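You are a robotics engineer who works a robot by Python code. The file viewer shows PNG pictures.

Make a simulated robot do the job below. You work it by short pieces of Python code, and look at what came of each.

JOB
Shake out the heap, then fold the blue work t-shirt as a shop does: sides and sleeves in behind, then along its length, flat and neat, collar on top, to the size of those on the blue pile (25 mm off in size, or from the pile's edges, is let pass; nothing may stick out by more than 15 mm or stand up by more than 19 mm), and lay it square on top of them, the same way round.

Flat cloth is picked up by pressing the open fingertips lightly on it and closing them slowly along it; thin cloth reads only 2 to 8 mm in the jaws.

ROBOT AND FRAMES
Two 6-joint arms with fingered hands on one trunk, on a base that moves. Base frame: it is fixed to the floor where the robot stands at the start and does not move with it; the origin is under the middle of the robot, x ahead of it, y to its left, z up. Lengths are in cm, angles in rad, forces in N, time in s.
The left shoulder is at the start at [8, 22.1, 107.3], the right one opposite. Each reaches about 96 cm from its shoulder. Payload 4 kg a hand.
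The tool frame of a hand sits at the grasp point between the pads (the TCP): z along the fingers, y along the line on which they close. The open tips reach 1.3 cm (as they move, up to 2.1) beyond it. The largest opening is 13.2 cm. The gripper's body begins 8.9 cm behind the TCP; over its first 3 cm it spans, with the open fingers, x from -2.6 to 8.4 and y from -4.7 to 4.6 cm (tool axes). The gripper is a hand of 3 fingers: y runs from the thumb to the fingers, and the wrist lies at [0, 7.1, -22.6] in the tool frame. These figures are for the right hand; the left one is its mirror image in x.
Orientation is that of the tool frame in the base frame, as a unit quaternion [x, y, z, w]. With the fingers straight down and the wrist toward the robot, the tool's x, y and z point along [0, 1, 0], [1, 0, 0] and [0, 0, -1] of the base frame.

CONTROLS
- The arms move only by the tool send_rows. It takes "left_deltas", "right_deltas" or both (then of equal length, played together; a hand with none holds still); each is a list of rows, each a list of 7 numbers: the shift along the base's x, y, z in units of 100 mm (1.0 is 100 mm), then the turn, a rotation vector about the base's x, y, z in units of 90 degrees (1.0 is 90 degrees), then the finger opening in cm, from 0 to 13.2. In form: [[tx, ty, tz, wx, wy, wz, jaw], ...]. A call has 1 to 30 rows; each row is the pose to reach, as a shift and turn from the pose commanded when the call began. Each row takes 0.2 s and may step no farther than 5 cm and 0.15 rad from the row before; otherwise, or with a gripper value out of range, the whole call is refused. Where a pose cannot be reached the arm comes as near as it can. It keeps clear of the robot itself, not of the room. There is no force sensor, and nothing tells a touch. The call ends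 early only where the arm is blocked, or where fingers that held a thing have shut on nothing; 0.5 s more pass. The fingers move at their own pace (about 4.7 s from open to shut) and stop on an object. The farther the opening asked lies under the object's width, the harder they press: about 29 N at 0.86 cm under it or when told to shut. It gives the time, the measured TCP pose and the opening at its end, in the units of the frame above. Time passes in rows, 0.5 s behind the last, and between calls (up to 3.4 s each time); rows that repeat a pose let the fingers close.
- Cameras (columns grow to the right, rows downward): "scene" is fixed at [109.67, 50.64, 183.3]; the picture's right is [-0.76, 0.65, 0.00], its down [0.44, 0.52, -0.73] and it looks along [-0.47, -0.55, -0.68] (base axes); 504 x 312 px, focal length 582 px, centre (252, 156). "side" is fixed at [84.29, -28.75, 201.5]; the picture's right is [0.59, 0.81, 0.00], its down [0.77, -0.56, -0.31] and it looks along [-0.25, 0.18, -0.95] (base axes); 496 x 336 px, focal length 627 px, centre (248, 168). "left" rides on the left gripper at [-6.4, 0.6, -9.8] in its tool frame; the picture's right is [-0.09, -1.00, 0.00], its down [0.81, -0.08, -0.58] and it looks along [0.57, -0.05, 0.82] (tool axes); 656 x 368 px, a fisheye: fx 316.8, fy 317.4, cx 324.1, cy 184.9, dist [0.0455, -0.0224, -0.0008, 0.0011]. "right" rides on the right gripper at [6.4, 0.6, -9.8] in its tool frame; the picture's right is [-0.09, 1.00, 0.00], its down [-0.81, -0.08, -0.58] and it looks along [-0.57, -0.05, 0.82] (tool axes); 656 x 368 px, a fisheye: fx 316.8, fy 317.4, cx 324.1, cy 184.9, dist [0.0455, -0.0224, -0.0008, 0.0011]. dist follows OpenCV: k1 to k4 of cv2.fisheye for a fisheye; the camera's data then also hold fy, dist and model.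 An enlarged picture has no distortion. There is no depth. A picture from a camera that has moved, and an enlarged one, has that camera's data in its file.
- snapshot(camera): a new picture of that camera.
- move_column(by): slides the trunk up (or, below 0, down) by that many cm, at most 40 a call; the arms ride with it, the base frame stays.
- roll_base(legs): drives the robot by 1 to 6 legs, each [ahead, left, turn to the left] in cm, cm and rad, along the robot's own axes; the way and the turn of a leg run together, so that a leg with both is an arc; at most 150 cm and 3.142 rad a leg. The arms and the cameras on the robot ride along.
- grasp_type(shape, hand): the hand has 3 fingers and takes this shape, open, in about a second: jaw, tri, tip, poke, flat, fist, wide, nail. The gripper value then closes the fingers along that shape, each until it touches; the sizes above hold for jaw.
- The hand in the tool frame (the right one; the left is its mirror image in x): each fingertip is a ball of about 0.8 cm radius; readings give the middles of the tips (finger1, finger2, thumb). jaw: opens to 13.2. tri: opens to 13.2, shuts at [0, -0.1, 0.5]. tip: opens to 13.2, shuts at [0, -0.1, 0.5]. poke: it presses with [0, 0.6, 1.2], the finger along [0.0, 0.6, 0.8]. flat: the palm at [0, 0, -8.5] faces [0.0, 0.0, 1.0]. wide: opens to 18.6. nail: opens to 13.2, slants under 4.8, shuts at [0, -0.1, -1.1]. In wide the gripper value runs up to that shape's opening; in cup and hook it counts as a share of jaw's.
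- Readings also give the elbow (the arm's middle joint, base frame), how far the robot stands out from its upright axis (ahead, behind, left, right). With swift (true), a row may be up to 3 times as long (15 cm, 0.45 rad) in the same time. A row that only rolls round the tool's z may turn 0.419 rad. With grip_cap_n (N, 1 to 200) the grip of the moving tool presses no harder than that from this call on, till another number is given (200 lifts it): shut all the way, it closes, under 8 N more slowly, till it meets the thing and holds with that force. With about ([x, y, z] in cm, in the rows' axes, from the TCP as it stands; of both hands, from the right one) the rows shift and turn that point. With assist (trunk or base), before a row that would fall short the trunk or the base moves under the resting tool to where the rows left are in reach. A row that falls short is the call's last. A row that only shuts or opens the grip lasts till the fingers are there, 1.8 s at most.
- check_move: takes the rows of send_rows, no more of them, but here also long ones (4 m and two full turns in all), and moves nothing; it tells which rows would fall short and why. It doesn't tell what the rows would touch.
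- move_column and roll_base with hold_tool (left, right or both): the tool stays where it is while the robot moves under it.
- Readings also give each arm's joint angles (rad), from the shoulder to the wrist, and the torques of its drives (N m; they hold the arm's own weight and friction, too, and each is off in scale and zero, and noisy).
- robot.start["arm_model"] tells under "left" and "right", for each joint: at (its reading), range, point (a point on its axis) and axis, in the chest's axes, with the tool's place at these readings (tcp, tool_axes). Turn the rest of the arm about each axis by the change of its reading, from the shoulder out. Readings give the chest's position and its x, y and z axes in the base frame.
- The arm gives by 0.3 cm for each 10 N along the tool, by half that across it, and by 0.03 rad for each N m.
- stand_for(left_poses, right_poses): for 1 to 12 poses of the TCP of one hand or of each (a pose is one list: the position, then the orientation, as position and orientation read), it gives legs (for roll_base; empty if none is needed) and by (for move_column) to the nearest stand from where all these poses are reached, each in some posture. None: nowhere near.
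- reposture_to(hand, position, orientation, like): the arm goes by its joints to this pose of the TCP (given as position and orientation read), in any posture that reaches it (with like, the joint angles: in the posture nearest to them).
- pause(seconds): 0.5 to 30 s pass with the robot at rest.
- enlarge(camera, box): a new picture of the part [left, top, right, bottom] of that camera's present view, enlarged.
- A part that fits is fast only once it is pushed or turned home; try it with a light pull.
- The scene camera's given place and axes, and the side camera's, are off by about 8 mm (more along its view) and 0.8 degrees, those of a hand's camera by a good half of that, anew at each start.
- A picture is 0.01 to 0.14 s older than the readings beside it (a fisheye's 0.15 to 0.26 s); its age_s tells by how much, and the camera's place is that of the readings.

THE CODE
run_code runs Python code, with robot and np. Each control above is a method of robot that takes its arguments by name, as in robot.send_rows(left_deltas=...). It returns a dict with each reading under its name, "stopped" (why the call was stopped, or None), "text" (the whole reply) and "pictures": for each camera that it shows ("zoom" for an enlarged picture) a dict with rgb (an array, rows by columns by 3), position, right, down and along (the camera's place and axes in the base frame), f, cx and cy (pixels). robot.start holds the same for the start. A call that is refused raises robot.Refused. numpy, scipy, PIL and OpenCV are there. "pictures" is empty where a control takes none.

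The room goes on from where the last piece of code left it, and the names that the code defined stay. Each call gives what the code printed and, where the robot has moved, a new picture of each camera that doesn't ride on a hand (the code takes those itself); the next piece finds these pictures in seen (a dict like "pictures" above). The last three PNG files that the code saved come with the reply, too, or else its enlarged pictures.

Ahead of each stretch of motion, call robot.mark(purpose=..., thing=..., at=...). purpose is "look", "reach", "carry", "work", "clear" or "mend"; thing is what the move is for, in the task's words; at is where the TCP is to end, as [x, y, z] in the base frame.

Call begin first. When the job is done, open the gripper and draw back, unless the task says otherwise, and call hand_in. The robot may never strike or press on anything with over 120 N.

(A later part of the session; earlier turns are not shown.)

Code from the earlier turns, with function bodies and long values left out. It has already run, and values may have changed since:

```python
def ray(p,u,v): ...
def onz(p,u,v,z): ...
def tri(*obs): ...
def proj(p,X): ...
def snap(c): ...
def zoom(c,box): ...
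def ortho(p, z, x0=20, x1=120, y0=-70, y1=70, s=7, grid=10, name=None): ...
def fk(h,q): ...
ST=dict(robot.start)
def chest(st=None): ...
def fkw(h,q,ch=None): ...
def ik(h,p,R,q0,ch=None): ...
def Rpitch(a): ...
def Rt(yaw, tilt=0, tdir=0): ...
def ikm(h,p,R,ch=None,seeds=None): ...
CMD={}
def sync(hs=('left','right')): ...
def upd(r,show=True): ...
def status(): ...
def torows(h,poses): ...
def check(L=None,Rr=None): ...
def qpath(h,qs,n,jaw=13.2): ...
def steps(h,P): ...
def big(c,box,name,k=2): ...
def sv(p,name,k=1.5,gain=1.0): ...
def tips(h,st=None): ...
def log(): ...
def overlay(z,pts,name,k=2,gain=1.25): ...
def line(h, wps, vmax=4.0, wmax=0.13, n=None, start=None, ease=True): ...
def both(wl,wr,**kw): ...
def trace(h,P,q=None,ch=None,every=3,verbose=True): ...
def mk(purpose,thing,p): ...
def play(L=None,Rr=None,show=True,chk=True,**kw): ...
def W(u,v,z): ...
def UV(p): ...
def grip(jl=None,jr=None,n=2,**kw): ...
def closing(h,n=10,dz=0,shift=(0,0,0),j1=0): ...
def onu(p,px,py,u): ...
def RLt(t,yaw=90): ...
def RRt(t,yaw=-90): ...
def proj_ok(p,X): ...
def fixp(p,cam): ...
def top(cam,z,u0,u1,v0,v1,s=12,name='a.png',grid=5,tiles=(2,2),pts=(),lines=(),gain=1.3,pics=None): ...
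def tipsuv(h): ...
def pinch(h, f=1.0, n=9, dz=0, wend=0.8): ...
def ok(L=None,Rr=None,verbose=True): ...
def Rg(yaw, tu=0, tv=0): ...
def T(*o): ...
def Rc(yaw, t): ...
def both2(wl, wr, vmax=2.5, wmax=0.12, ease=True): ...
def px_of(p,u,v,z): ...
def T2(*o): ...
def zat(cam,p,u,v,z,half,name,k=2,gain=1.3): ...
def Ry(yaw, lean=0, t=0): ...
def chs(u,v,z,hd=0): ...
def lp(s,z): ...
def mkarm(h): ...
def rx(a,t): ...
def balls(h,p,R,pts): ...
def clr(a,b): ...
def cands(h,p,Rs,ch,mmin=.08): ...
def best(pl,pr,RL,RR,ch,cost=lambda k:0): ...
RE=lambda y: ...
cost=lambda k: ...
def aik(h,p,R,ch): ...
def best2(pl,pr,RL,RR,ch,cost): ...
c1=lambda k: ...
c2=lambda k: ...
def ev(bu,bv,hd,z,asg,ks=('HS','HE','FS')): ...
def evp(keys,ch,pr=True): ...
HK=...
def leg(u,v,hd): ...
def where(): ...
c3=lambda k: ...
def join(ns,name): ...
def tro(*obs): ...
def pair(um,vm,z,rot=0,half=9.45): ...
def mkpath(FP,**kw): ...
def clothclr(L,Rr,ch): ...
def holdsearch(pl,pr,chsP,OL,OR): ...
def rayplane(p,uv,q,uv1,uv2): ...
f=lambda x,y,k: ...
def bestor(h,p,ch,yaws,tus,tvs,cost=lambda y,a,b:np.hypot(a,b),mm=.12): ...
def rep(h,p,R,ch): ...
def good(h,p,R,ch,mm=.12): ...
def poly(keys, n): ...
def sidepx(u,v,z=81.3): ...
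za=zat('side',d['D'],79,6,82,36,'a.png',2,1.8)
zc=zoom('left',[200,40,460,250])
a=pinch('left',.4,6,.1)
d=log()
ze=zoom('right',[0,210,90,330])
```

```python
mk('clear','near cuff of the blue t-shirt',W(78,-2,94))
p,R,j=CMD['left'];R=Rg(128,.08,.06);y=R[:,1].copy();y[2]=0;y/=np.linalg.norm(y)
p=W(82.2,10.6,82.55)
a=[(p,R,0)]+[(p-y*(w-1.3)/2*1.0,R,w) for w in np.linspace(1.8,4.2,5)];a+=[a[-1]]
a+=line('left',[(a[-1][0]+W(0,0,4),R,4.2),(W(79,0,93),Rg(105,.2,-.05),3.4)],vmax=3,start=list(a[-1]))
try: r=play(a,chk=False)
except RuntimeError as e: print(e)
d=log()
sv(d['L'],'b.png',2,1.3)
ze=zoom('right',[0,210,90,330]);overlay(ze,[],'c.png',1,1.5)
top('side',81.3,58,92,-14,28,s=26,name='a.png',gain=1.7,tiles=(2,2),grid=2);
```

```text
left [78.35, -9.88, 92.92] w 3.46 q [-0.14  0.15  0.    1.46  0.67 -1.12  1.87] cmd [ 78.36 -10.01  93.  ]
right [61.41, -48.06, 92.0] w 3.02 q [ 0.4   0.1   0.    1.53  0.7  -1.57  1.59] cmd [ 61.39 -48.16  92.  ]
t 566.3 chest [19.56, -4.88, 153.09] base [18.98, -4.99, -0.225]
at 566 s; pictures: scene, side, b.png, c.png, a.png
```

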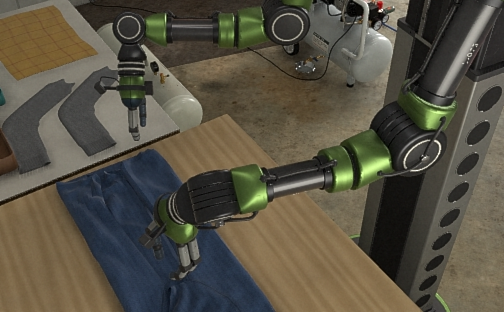

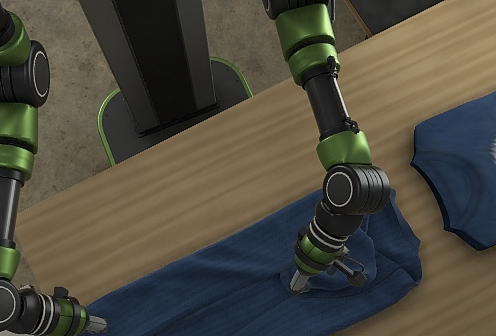

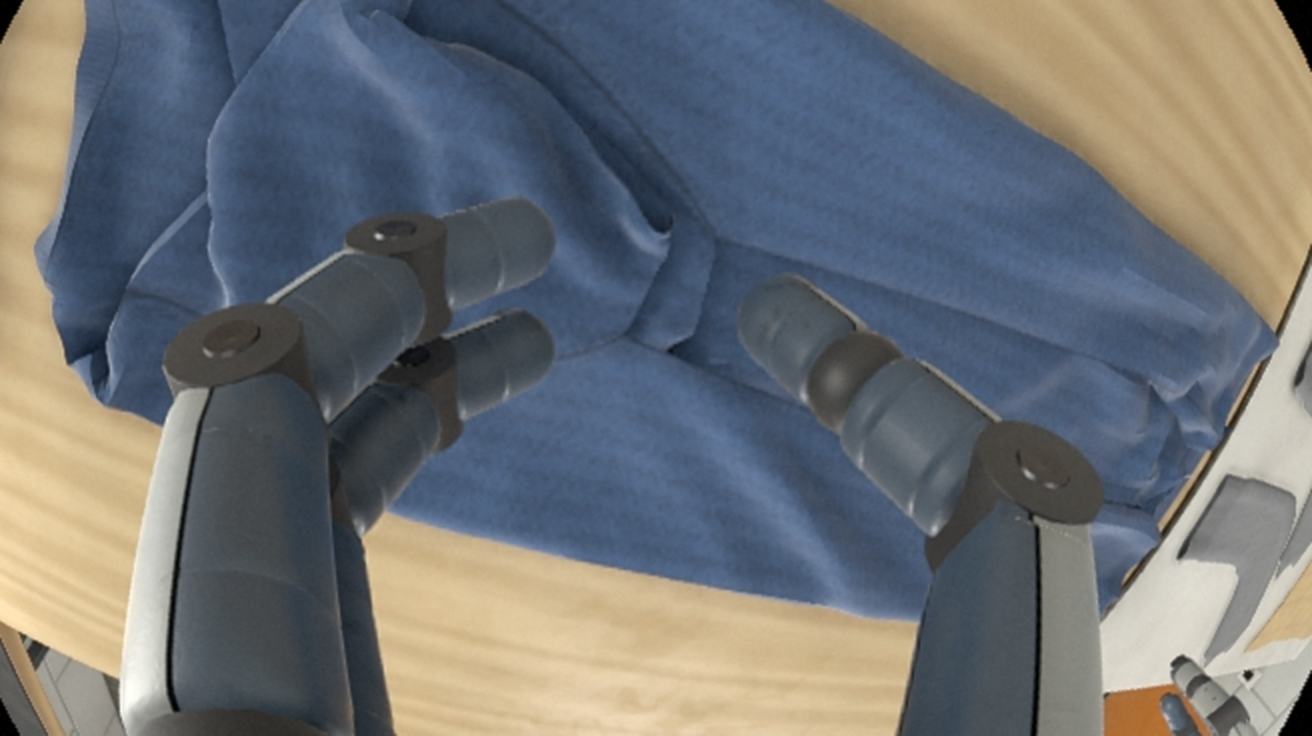

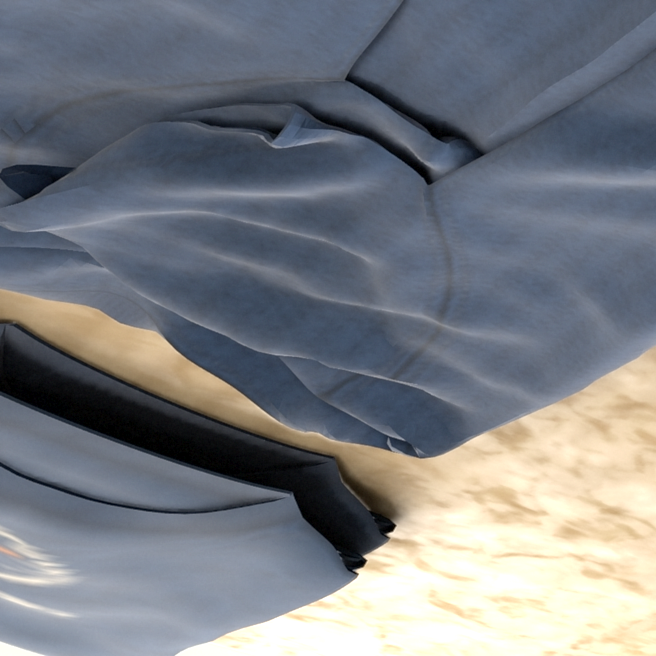

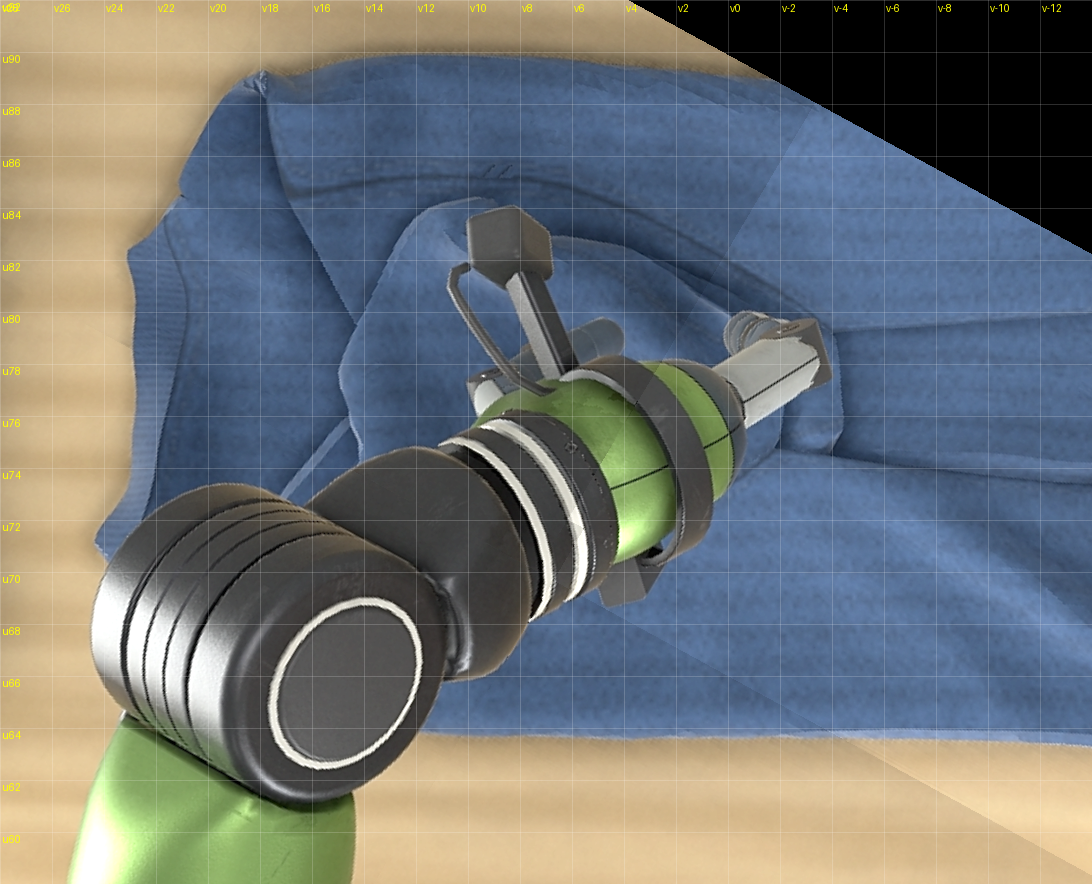

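```python
top('scene',81,55,95,-50,0,s=20,name='c.png',gain=1.6,grid=2)
for (pl,Rl),(pr,Rr_) in HK:
    print(UV(pl).round(1),UV(pr).round(1),'Lz',UV(Rl[:,2]).round(2),'Ly',UV(Rl[:,1]).round(2),'Rz',UV(Rr_[:,2]).round(2),'Ry',UV(Rr_[:,1]).round(2))
for st in [(15.6,-8.2,-28),(17,-7,-24),(19,-6,-18)]:
  for z in [131,136,141]:
    print(st,z,evp(HK,chs(st[0],st[1],z,st[2])))
```

```text
[ 86.3 -40.6  81.6] [ 67.3 -39.9  81.6] Lz [ 0.1   0.05 -0.99] Ly [-0.    1.    0.05] Rz [ 0.08  0.08 -0.99] Ry [ 0.   -1.   -0.08]
[ 86.2 -35.   90. ] [ 67.2 -34.5  90. ] Lz [ 0.25 -0.1  -0.96] Ly [ 0.01  1.   -0.1 ] Rz [ 0.29  0.2  -0.94] Ry [ 0.03 -0.98 -0.2 ]
[ 86.2 -22.  102. ] [ 67.2 -21.5 102. ] Lz [ 0.48 -0.1  -0.87] Ly [ 0.02  1.   -0.1 ] Rz [ 0.51  0.37 -0.78] Ry [ 0.11 -0.92 -0.37]
[ 86.2 -10.  109. ] [ 67.2 -10.  109. ] Lz [ 0.6  -0.09 -0.79] Ly [ 0.03  1.   -0.09] Rz [ 0.53  0.53 -0.66] Ry [ 0.17 -0.83 -0.53]
[86.2  5.  99. ] [67.2  5.  99. ] Lz [ 0.48 -0.1  -0.87] Ly [ 0.02  1.   -0.1 ] Rz [ 0.27  0.63 -0.72] Ry [ 0.1  -0.77 -0.63]
[86.2 19.  84. ] [67.2 19.  84. ] Lz [ 0.25 -0.2  -0.95] Ly [ 0.02  0.98 -0.2 ] Rz [-0.    0.56 -0.83] Ry [ 0.   -0.83 -0.56]
(15.6, -8.2, -28) 131 ['XL', 'm0.73/0.15 c6.3 e102/98', 'm0.45/0.36 c7.1 e99/97', 'm0.27/0.57 c5.7 e99/98', 'm0.18/0.78 c3.8 e96/99', 'm0.10/0.45 c4.2 e98/109']
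(15.6, -8.2, -28) 136 ['XL', 'm0.84/0.22 c6.3 e107/102', 'm0.56/0.42 c7.1 e103/101', 'm0.38/0.62 c6.0 e102/101', 'm0.27/0.82 c4.6 e100/103', 'XR']
(15.6, -8.2, -28) 141 ['XL', 'm0.96/0.30 c6.3 e112/107', 'm0.67/0.48 c7.1 e106/105', 'm0.49/0.67 c6.5 e105/105', 'm0.36/0.86 c5.7 e105/108', 'XR']
(17, -7, -24) 131 ['XL', 'm0.77/0.10 c6.3 e103/97', 'm0.48/0.33 c7.1 e99/96', 'm0.29/0.48 c6.1 e99/96', 'm0.21/0.76 c4.3 e96/97', 'm0.12/0.80 c4.7 e97/104']
(17, -7, -24) 136 ['XL', 'm0.88/0.18 c6.3 e108/101', 'm0.58/0.38 c7.1 e103/100', 'm0.40/0.54 c6.4 e102/100', 'm0.30/0.81 c5.1 e100/101', 'm0.20/0.50 c6.5 e102/111']
(17, -7, -24) 141 ['XL', 'm0.95/0.25 c6.3 e113/106', 'm0.70/0.44 c7.1 e107/104', 'm0.52/0.61 c6.9 e105/104', 'm0.39/0.85 c6.3 e104/106', 'XR']
(19, -6, -18) 131 ['XL', 'm0.82/0.04 c6.3 e104/95', 'm0.51/0.29 c7.1 e100/95', 'm0.32/0.34 c6.4 e99/95', 'm0.24/0.71 c5.0 e96/95', 'm0.15/0.95 c5.5 e97/100']
(19, -6, -18) 136 ['XL', 'm0.93/0.11 c6.3 e109/100', 'm0.62/0.34 c7.1 e103/99', 'm0.43/0.39 c6.8 e102/99', 'm0.33/0.80 c5.8 e100/100', 'm0.23/0.89 c6.5 e102/105']
(19, -6, -18) 141 ['XL', 'm0.85/0.19 c6.3 e114/104', 'm0.73/0.40 c7.1 e107/103', 'm0.54/0.47 c7.3 e106/103', 'm0.43/0.84 c6.4 e104/104', 'm0.31/0.61 c6.5 e107/112']
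at 566 s; pictures: c.png
```

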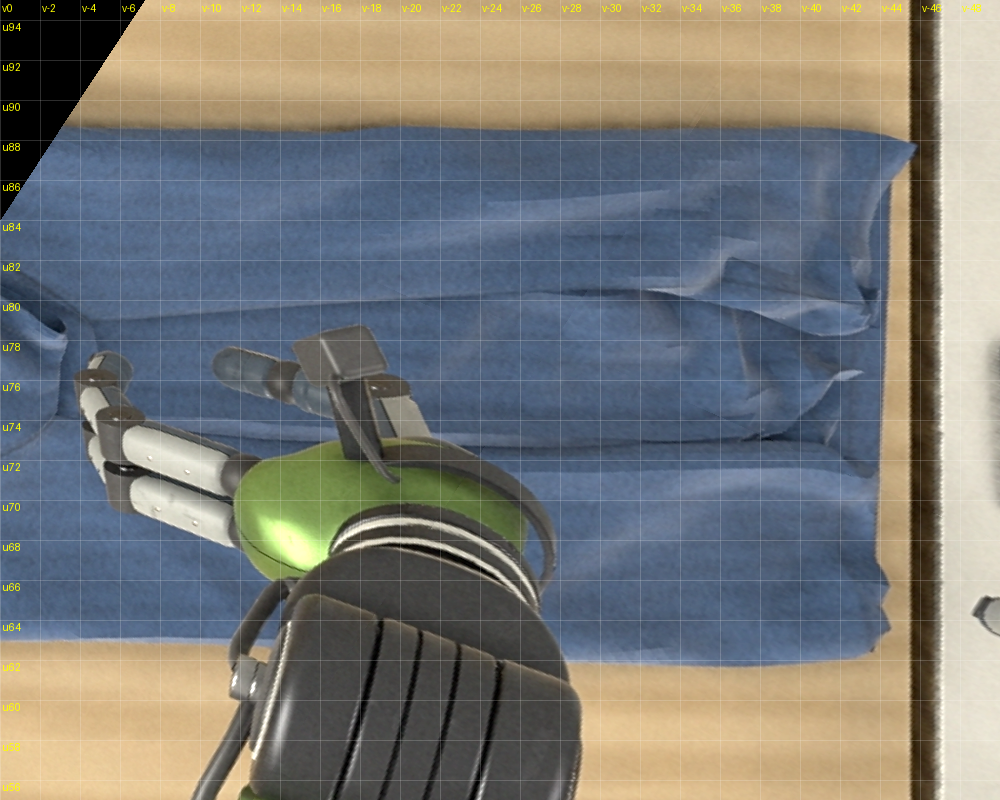

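```python
ul,ur=85.3,66.8
HK2=[((W(ul,-42.3,81.5),Ry(93,.15,.2)),(W(ur,-42.0,81.5),Ry(-90,-.11,.09))),
((W(ul,-35,89.5),Ry(90,-.05,.3)),(W(ur,-34.7,89.5),Ry(-88,-.2,.3))),
((W(ul,-23,101),Ry(90,-.1,.48)),(W(ur,-22.7,101),Ry(-85,-.35,.52))),
((W(ul,-12,109.5),Ry(89,-.1,.6)),(W(ur,-11.7,109.5),Ry(-82,-.5,.6))),
((W(ul,3,98),Ry(89,-.1,.48)),(W(ur,3.5,98),Ry(-85,-.55,.35))),
((W(ul,17,84),Ry(89,-.2,.25)),(W(ur,17.5,84),Ry(-90,-.5,.05)))]
for st in [(15.6,-8.2,-28),(17,-7.5,-25),(19,-7,-22),(19.5,-6,-18)]:
  for z in [128,131,135]:
    print(st,z,evp(HK2,chs(st[0],st[1],z,st[2])))
```

```text
(15.6, -8.2, -28) 128 ['m0.56/0.06 c3.6 e109/97', 'm0.67/0.09 c5.0 e99/95', 'm0.40/0.23 c6.0 e97/95', 'm0.17/0.37 c5.8 e98/97', 'm0.14/0.63 c2.9 e94/97', 'm0.05/0.83 c2.3 e95/102']
(15.6, -8.2, -28) 131 ['XL', 'm0.74/0.13 c5.0 e102/98', 'm0.46/0.26 c6.0 e99/97', 'm0.23/0.40 c5.9 e99/99', 'm0.19/0.66 c3.3 e96/99', 'm0.10/0.71 c3.1 e97/106']
(15.6, -8.2, -28) 135 ['XL', 'm0.83/0.18 c5.0 e105/101', 'm0.55/0.30 c6.0 e102/100', 'm0.31/0.43 c6.1 e102/102', 'm0.26/0.71 c4.0 e99/102', 'm0.16/0.45 c4.4 e101/112']
(17, -7.5, -25) 128 ['m0.44/0.01 c3.6 e111/96', 'm0.69/0.05 c5.0 e100/94', 'm0.41/0.20 c6.0 e97/94', 'm0.18/0.35 c6.1 e98/96', 'm0.15/0.61 c3.3 e94/95', 'm0.06/0.88 c2.6 e94/100']
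(17, -7.5, -25) 131 ['XL', 'm0.76/0.09 c5.0 e102/97', 'm0.47/0.23 c6.0 e99/96', 'm0.24/0.38 c6.1 e99/98', 'm0.21/0.65 c3.6 e96/98', 'm0.11/0.88 c3.4 e97/103']
(17, -7.5, -25) 135 ['XL', 'm0.85/0.15 c5.0 e105/100', 'm0.56/0.27 c6.0 e102/99', 'm0.33/0.41 c6.1 e101/101', 'm0.28/0.70 c4.4 e99/101', 'm0.17/0.74 c4.6 e101/108']
(19, -7, -22) 128 ['XL', 'm0.71/0.01 c5.0 e100/93', 'm0.42/0.17 c6.0 e97/93', 'm0.18/0.33 c6.1 e98/95', 'm0.16/0.60 c3.6 e93/94', 'm0.06/0.91 c2.8 e93/97']
(19, -7, -22) 131 ['XL', 'm0.77/0.05 c5.0 e102/96', 'm0.48/0.20 c6.0 e99/95', 'm0.24/0.36 c6.1 e99/97', 'm0.21/0.64 c3.9 e95/96', 'm0.11/0.91 c3.5 e96/100']
(19, -7, -22) 135 ['XL', 'm0.87/0.10 c5.0 e105/99', 'm0.57/0.25 c6.0 e102/99', 'm0.33/0.40 c6.1 e101/100', 'm0.29/0.69 c4.6 e99/100', 'm0.17/0.91 c4.7 e100/105']
(19.5, -6, -18) 128 ['XL', 'm0.75/-0.03 c5.0 e101/92', 'm0.45/0.15 c6.0 e98/93', 'm0.21/0.31 c6.1 e98/94', 'm0.19/0.58 c4.1 e94/93', 'm0.10/0.89 c3.7 e94/96']
(19.5, -6, -18) 131 ['XL', 'm0.82/0.01 c5.0 e103/95', 'm0.52/0.17 c6.0 e99/95', 'm0.27/0.34 c6.1 e99/96', 'm0.25/0.62 c4.5 e96/96', 'm0.14/0.93 c4.3 e96/99']
(19.5, -6, -18) 135 ['XL', 'm0.88/0.07 c5.0 e107/99', 'm0.60/0.22 c6.0 e102/98', 'm0.36/0.37 c6.1 e102/99', 'm0.32/0.67 c4.9 e99/99', 'm0.21/0.98 c5.4 e100/103']
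at 566 s; pictures: none, as the robot has not moved
```

```python
for st in [(15.6,-8.2,-28),(16.5,-8.2,-28),(16,-8.2,-31)]:
  for z in [129,131,133]:
    ch=chs(st[0],st[1],z,st[2])
    print(st,z,[rep('left',W(85,-42.3,81.5),Ry(y,.15,t),ch)[:5] for y,t in((93,.2),(93,.3),(100,.25),(100,.35))],[rep('right',W(66.8,-42,81.5),Ry(y,-.11,t),ch)[:5] for y,t in((-90,.09),(-90,.2),(-100,.15))],evp(HK2[-1:],ch))
print(np.round([UV(W(0,0,0)+Ry(93,.15,.3)@np.array(t)) for t in([1.2,2.4,.5],[-1.2,2.4,.5],[0,-2.4,.4])],2))
```

```text
(15.6, -8.2, -28) 129 ['m0.54', 'm0.69', 'm0.59', 'm0.57'] ['m0.08', 'm0.12', 'm0.21'] ['m0.07/0.79 c2.5 e96/104']
(15.6, -8.2, -28) 131 ['X', 'm0.60', 'm0.48', 'm0.58'] ['m0.11', 'm0.16', 'm0.24'] ['m0.10/0.71 c3.1 e97/106']
(15.6, -8.2, -28) 133 ['X', 'm0.48', 'X', 'm0.49'] ['m0.15', 'm0.19', 'm0.28'] ['m0.13/0.60 c3.8 e99/109']
(16.5, -8.2, -28) 129 ['m0.62', 'm0.72', 'm0.58', 'm0.56'] ['m0.06', 'm0.11', 'm0.19'] ['m0.05/0.84 c2.3 e95/103']
(16.5, -8.2, -28) 131 ['m0.52', 'm0.67', 'm0.57', 'm0.56'] ['m0.10', 'm0.14', 'm0.23'] ['m0.08/0.78 c2.8 e97/105']
(16.5, -8.2, -28) 133 ['X', 'm0.57', 'm0.44', 'm0.57'] ['m0.13', 'm0.18', 'm0.27'] ['m0.11/0.68 c3.5 e99/107']
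(16, -8.2, -31) 129 ['m0.71', 'm0.72', 'm0.58', 'm0.56'] ['m0.09', 'm0.13', 'm0.22'] ['m0.04/0.74 c1.9 e95/104']
(16, -8.2, -31) 131 ['m0.63', 'm0.74', 'm0.59', 'm0.57'] ['m0.12', 'm0.17', 'm0.25'] ['m0.07/0.65 c2.5 e97/107']
(16, -8.2, -31) 133 ['m0.52', 'm0.67', 'm0.57', 'm0.57'] ['m0.16', 'm0.21', 'm0.29'] ['m0.10/0.53 c3.2 e99/110']
[[-1.18  2.42 -0.47]
 [ 1.11  2.48  0.23]
 [ 0.29 -2.3  -0.73]]
at 566 s; pictures: none, as the robot has not moved
```

```python
for st in [(19.5,-2.5,153,-5.6),(17.7,-5.3,153,-18),(16,-8.2,153,-30),(16,-8.2,142,-30),(16,-8.2,131,-30)]:
    ch=chs(*st);print(st,rep('left',*CMD['left'][:2],ch),rep('right',*CMD['right'][:2],ch))
# riding along
def ride(p,R,ch0,ch1):
    Q=ch1[1]@ch0[1].T;return ch1[0]+Q@(p-ch0[0]),Q@R
c0=chs(19.5,-2.5,153,-5.6);c1=chs(16,-8.2,153,-30)
pl,Rl=ride(*CMD['left'][:2],c0,c1);pr,Rr_=ride(*CMD['right'][:2],c0,c1)
print(UV(pl),UV(pr))
for z in(153,142,131):print(z,rep('left',pl,Rl,chs(16,-8.2,z,-30)),rep('right',pr,Rr_,chs(16,-8.2,z,-30)))
```

```text
(19.5, -2.5, 153, -5.6) m0.88 e(18,20,-36) m0.45 e(15,-25,-36)
(17.7, -5.3, 153, -18) m0.79 e(14,23,-37) m0.56 e(20,-22,-35)
(16, -8.2, 153, -30) m0.68 e(11,24,-37) m0.68 e(26,-17,-32)
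(16, -8.2, 142, -30) m0.45 e(12,25,-37) m0.43 e(25,-17,-32)
(16, -8.2, 131, -30) m0.21 e(16,27,-36) m0.21 e(28,-16,-30)
[ 71.22 -30.5   93.  ] [ 43.77 -61.97  92.  ]
153 m0.88 e(18,20,-36) m0.45 e(15,-25,-36)
142 m0.63 e(18,20,-35) m0.21 e(16,-25,-36)
131 m0.39 e(22,19,-34) m-0.02 e(20,-27,-35)
at 566 s; pictures: none, as the robot has not moved
```

```python
mk('reach','hem of the blue t-shirt',W(85,-42.3,81.5))
r=robot.roll_base(legs=[leg(16,-8.2,-30)],hold_tool='both');upd(r,False);sync();where();print(r['stopped'])
r=robot.move_column(by=131-ST['chest position'][2],hold_tool='both');upd(r,False);sync();where();print(r['stopped'])
ch=chest()
wl=[(W(84,-25,92),Ry(96,.05,.25),3.3),(W(85,-42,86.5),Ry(93,.15,.22),3.2)]
wr=[(W(66,-41,90),Ry(-104,-.1,.17),3.2),(W(66.6,-41.8,86.5),Ry(-96,-.11,.17),3.2)]
L,Rr=both2(wl,wr,vmax=4)
print(ok(L,Rr),evp([((a[0],a[1]),(b[0],b[1])) for a,b in zip(L[::2],Rr[::2])],ch))
```

```text
base [16.2 -7.8] -30.6 chest z 153.09 L [79.1 -0.1 92.8] R [ 66.9 -40.   92. ]
None
base [16.2 -7.8] -30.6 chest z 131.04 L [79.1 -0.1 92.9] R [ 66.9 -40.   92. ]
None
True ['m0.23/0.20 c31.1 e94/99', 'm0.28/0.18 c26.7 e95/99', 'm0.35/0.17 c22.1 e96/99', 'm0.41/0.16 c17.7 e97/98', 'm0.48/0.14 c13.6 e99/98', 'm0.58/0.13 c8.8 e102/98', 'm0.70/0.12 c5.2 e105/99', 'm0.70/0.12 c4.3 e108/99']
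at 575 s; pictures: scene, side
```

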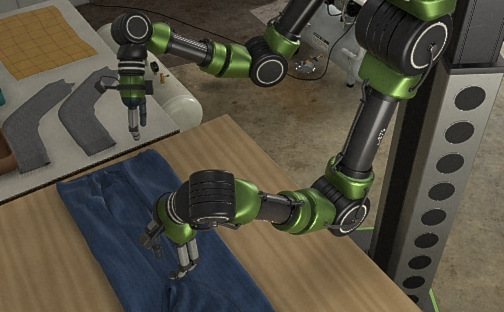

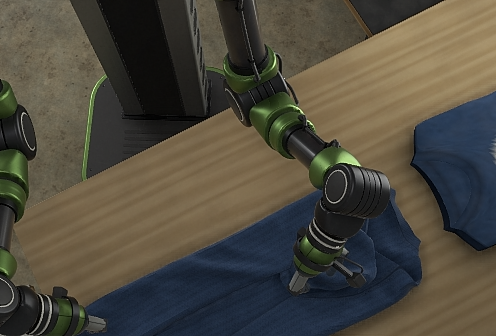

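```python
r=play(L,Rr)
d=log()
top('left',80.7,74,94,-50,-30,s=32,name='a.png',pics=[d['L']],grid=2,gain=1.3)
top('right',80.7,58,78,-50,-30,s=32,name='b.png',pics=[d['R']],grid=2,gain=1.3)
join(['a.png','b.png'],'c.png')
top('side',81.3,58,92,-20,28,s=24,name='a.png',gain=1.7,tiles=(2,2),grid=2);
sv(d['L'],'b.png',2,1.3)
print(tipsuv('left'),tipsuv('right'))
```

```text
left [78.95, -52.55, 86.46] w 3.29 q [-0.26  0.81  0.    0.91  0.23 -1.18  2.31] cmd [ 79.   -52.43  86.5 ]
right [60.64, -49.99, 86.48] w 3.02 q [-0.15  0.46  0.    1.48  0.88 -1.89  1.55] cmd [ 60.77 -49.9   86.5 ]
t 578.3 chest [15.43, -10.16, 131.04] base [15.06, -9.82, -0.661]
[[ 86.09 -39.67  86.65]
 [ 83.74 -39.69  86.04]
 [ 85.21 -44.54  85.74]] [[ 67.54 -44.43  85.8 ]
 [ 65.19 -44.01  85.53]
 [ 66.76 -39.46  86.4 ]]
at 578 s; pictures: scene, side, c.png, a.png, b.png
```

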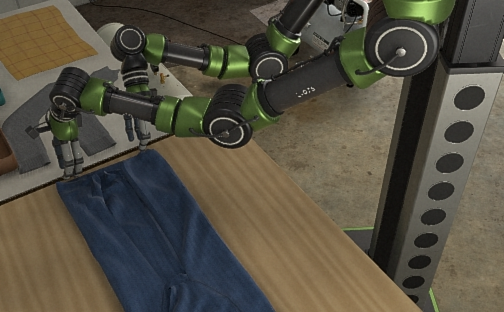

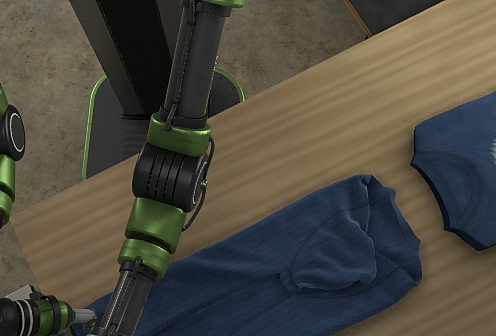

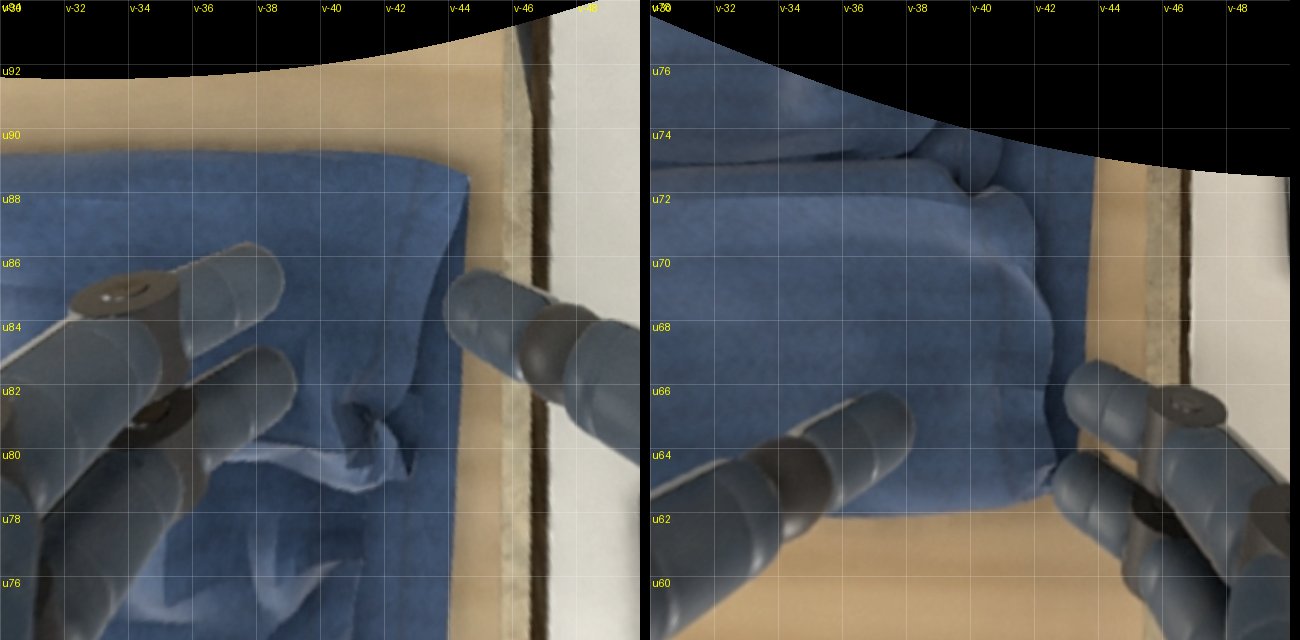

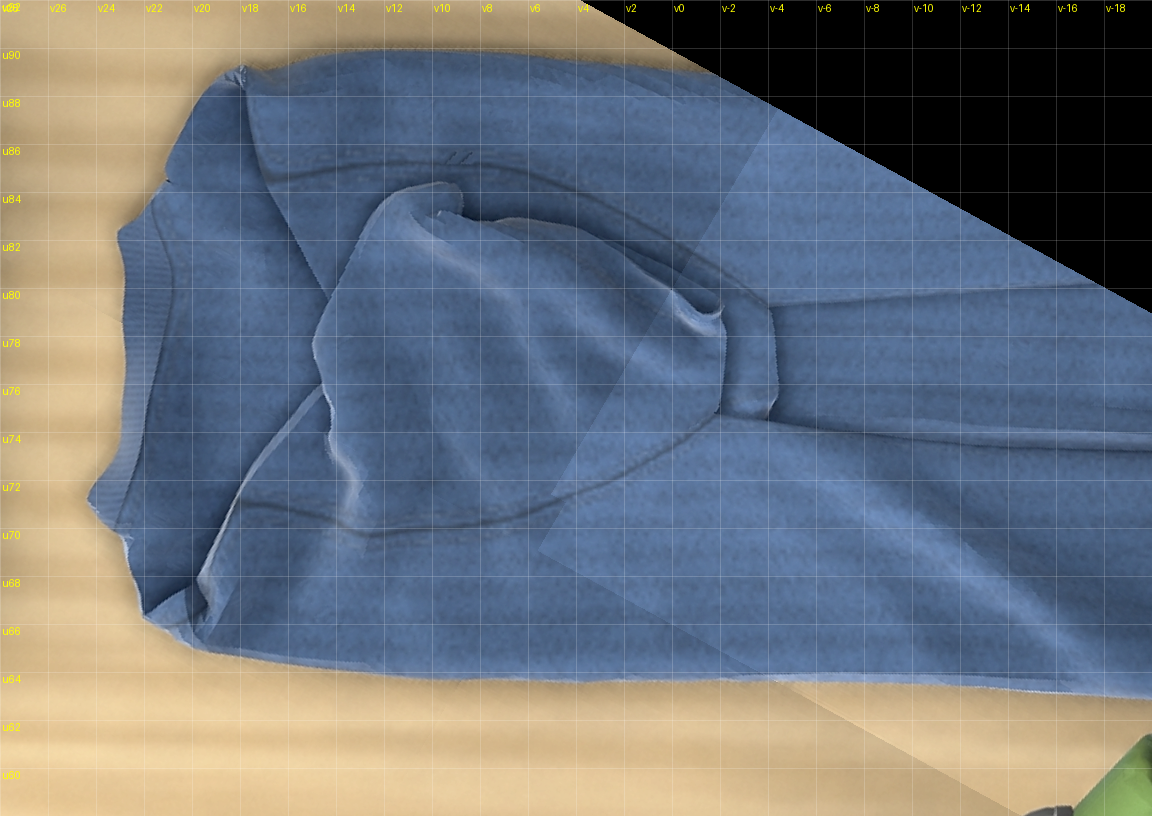

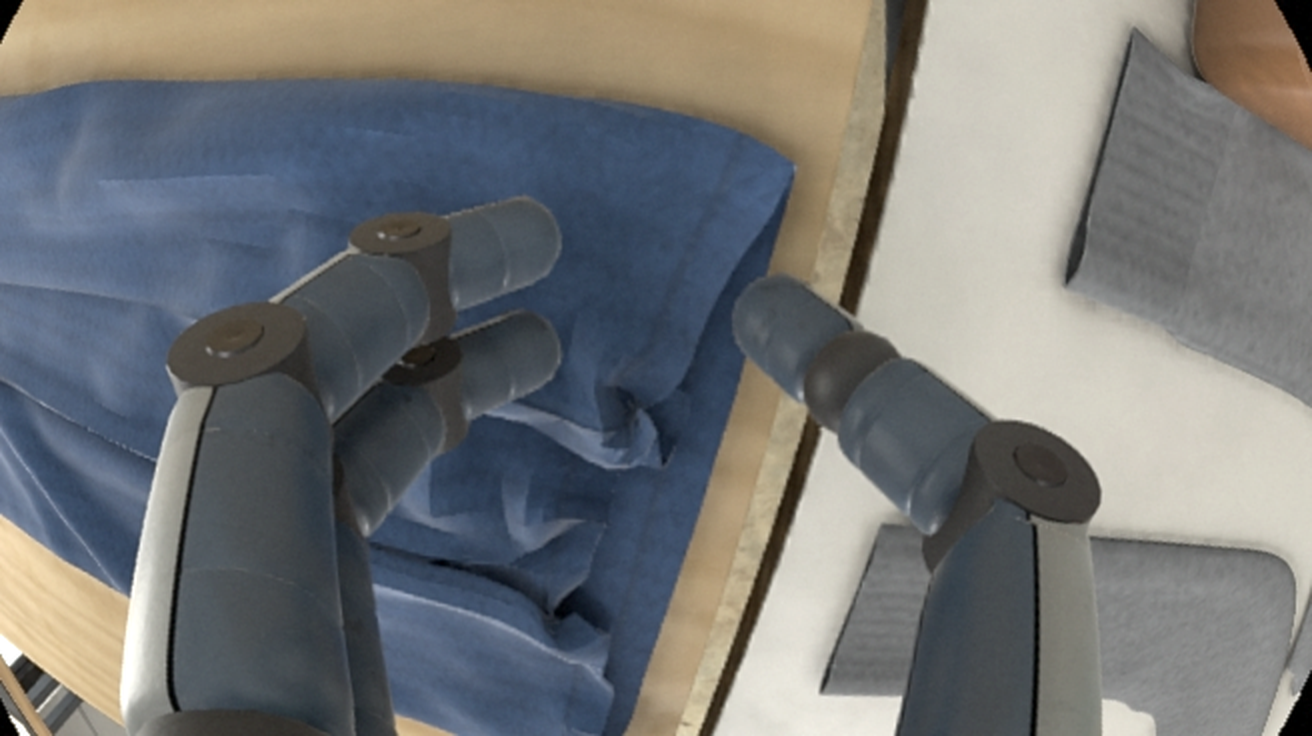

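```python
L,Rr=both2([(W(85,-42.45,81.5),Ry(93,.15,.21),3.2)],[(W(66.6,-42.1,81.55),Ry(-95,-.08,.13),3.2)],vmax=1.5)
r=play(L,Rr)
print(tipsuv('left'),tipsuv('right'))
d=log()
sv(d['L'],'a.png',1,1.3);sv(d['R'],'b.png',1,1.3);join(['a.png','b.png'],'c.png')
```

```text
left [78.95, -53.07, 81.84] w 3.22 q [-0.26  0.85  0.    0.71  0.26 -1.02  2.27] cmd [ 78.94 -52.87  81.5 ]
right [60.64, -50.28, 81.76] w 3.12 q [-0.16  0.46  0.    1.34  0.82 -1.84  1.45] cmd [ 60.73 -50.2   81.55]
t 580.3 chest [15.3, -10.09, 131.05] base [15.06, -9.82, -0.661]
[[ 86.15 -40.19  82.02]
 [ 83.81 -40.2   81.42]
 [ 85.25 -44.83  81.12]] [[ 67.59 -44.71  81.12]
 [ 65.23 -44.29  81.06]
 [ 66.75 -39.74  81.6 ]]
at 580 s; pictures: scene, side, c.png
```

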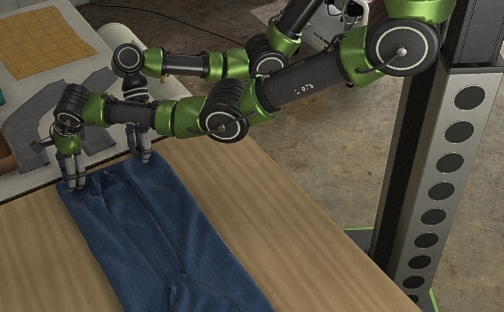

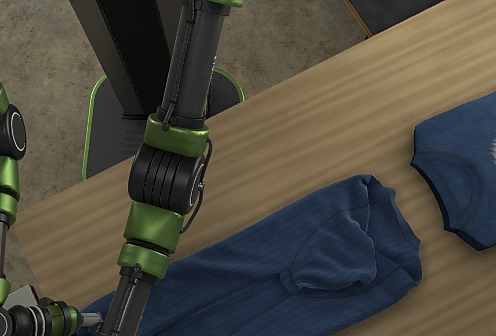

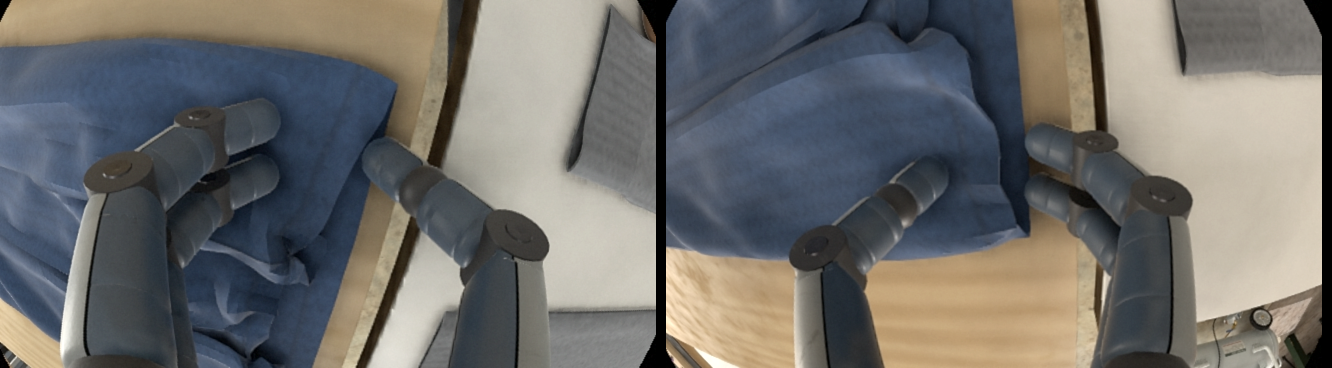

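```python
mk('work','hem of the blue t-shirt',W(85,-37.5,85.7))
a=pinch('left',-.4,8,-.15);b=pinch('right',.4,8,-.12)
r=play(a,b,chk=False)
L,Rr=both2([(W(85,-38,85.7),Ry(92,.05,.26),0)],[(W(66.6,-37.7,85.7),Ry(-93,-.14,.22),0)],vmax=1.5)
try: r=play(L,Rr,chk=False)
except RuntimeError as e: print(e)
d=log()
sv(d['L'],'a.png',2,1.3);sv(d['R'],'b.png',2,1.3)
zat('scene',d['S'],76,-38,83,65,'c.png',2,1.6);
```

```text
left [78.96, -52.49, 81.7] w 0.87 q [-0.26  0.84  0.    0.73  0.26 -1.04  2.27] cmd [ 78.97 -52.39  81.35]
right [60.73, -49.83, 81.51] w 0.49 q [-0.17  0.46  0.    1.34  0.82 -1.83  1.45] cmd [ 60.83 -49.73  81.43]
t 583.6 chest [15.3, -10.05, 131.04] base [15.06, -9.82, -0.661]
left [79.52, -48.52, 85.67] w 0.35 q [-0.19  0.63  0.    1.19  0.32 -1.21  2.22] cmd [ 79.5  -48.46  85.7 ]
right [61.19, -45.91, 85.67] w 0.13 q [-0.21  0.41  0.    1.52  0.91 -1.85  1.52] cmd [ 61.29 -45.83  85.7 ]
t 585.8 chest [15.42, -10.13, 131.03] base [15.06, -9.82, -0.661]
at 586 s; pictures: scene, side, a.png, b.png, c.png
```

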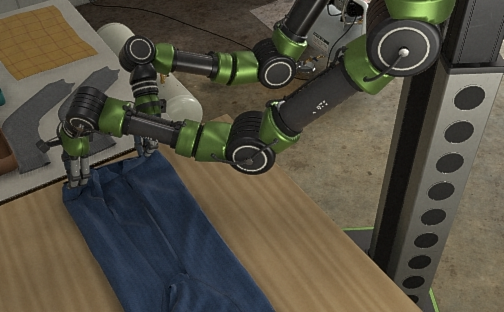

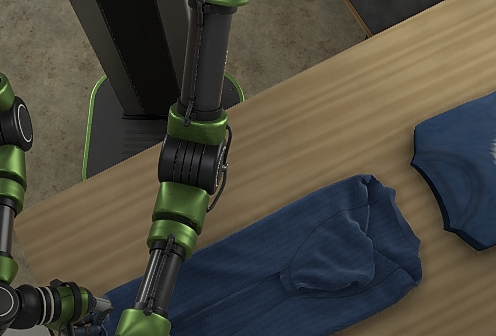

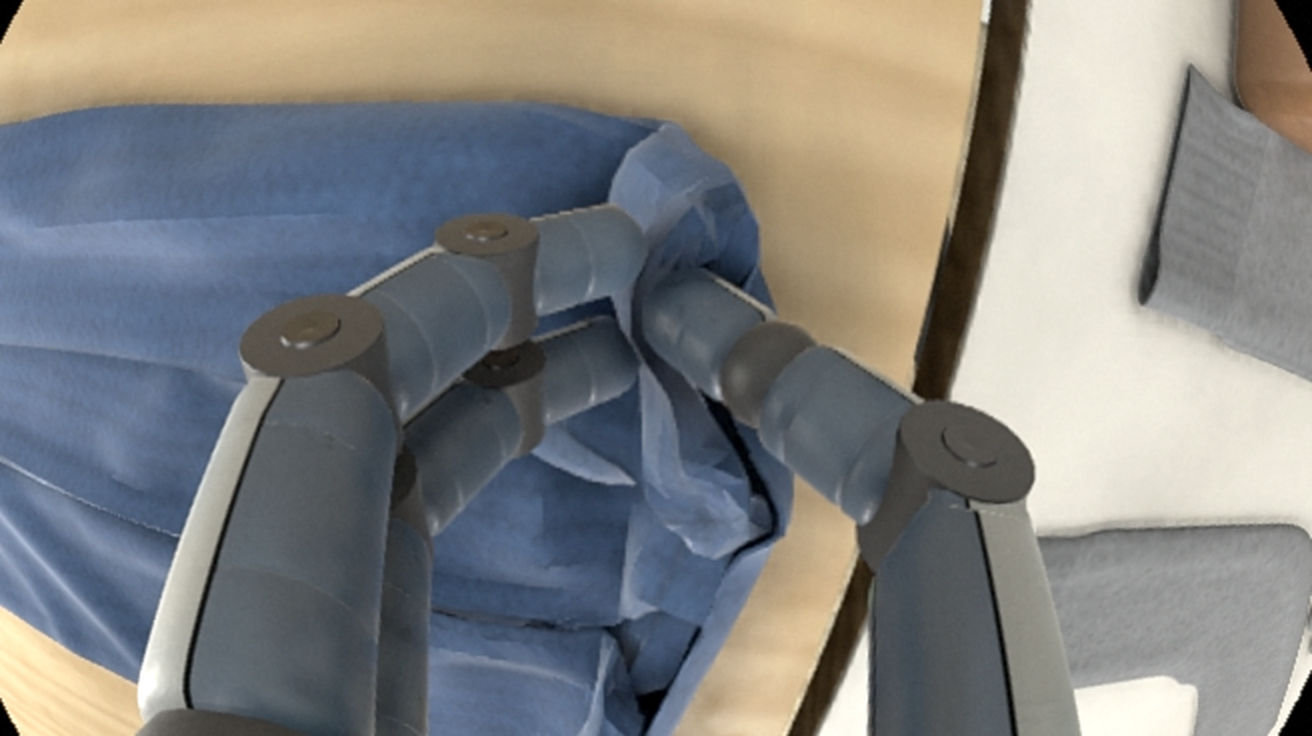

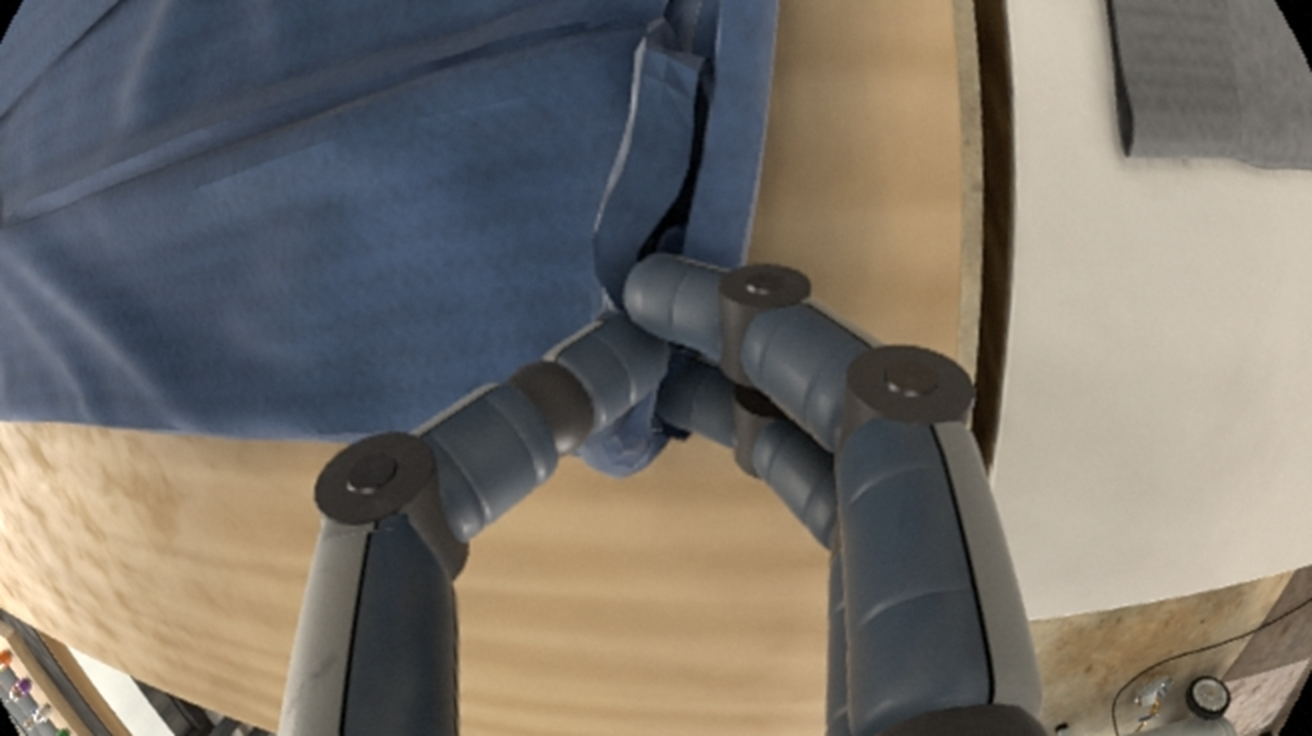

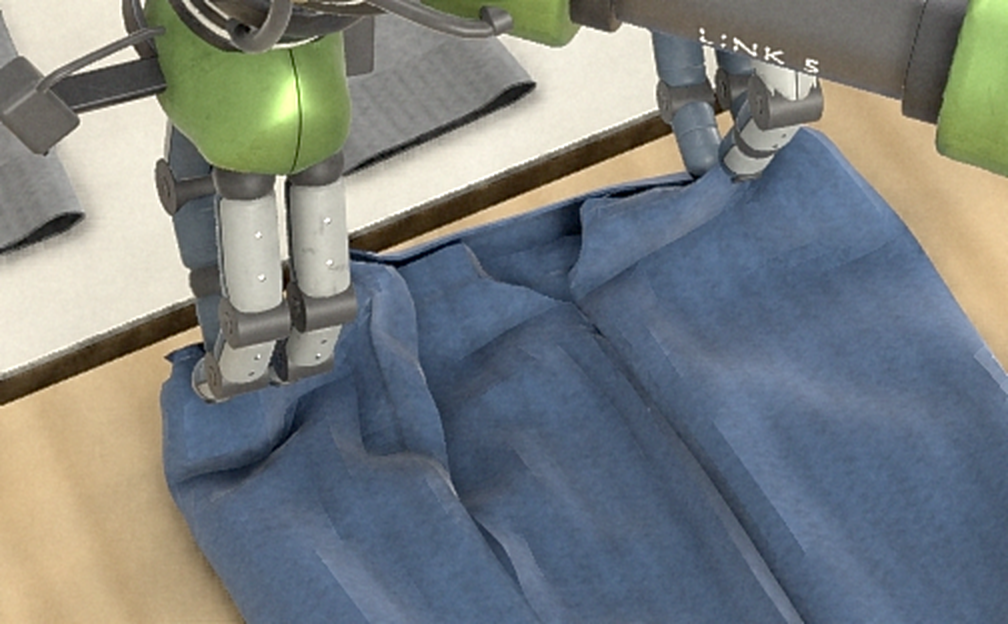

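```python
zc=zoom('right',[270,90,400,250]);overlay(zc,[],'a.png',2,1.9)
zb=zat('scene',d['S'],66,-38,84,28,'b.png',2,1.6)
zd=zat('side',d['D'],66,-38,84,42,'c.png',2,1.8)
print(ST['right_grip_width'])
```

```text
0.13
at 586 s; pictures: a.png, b.png, c.png
```

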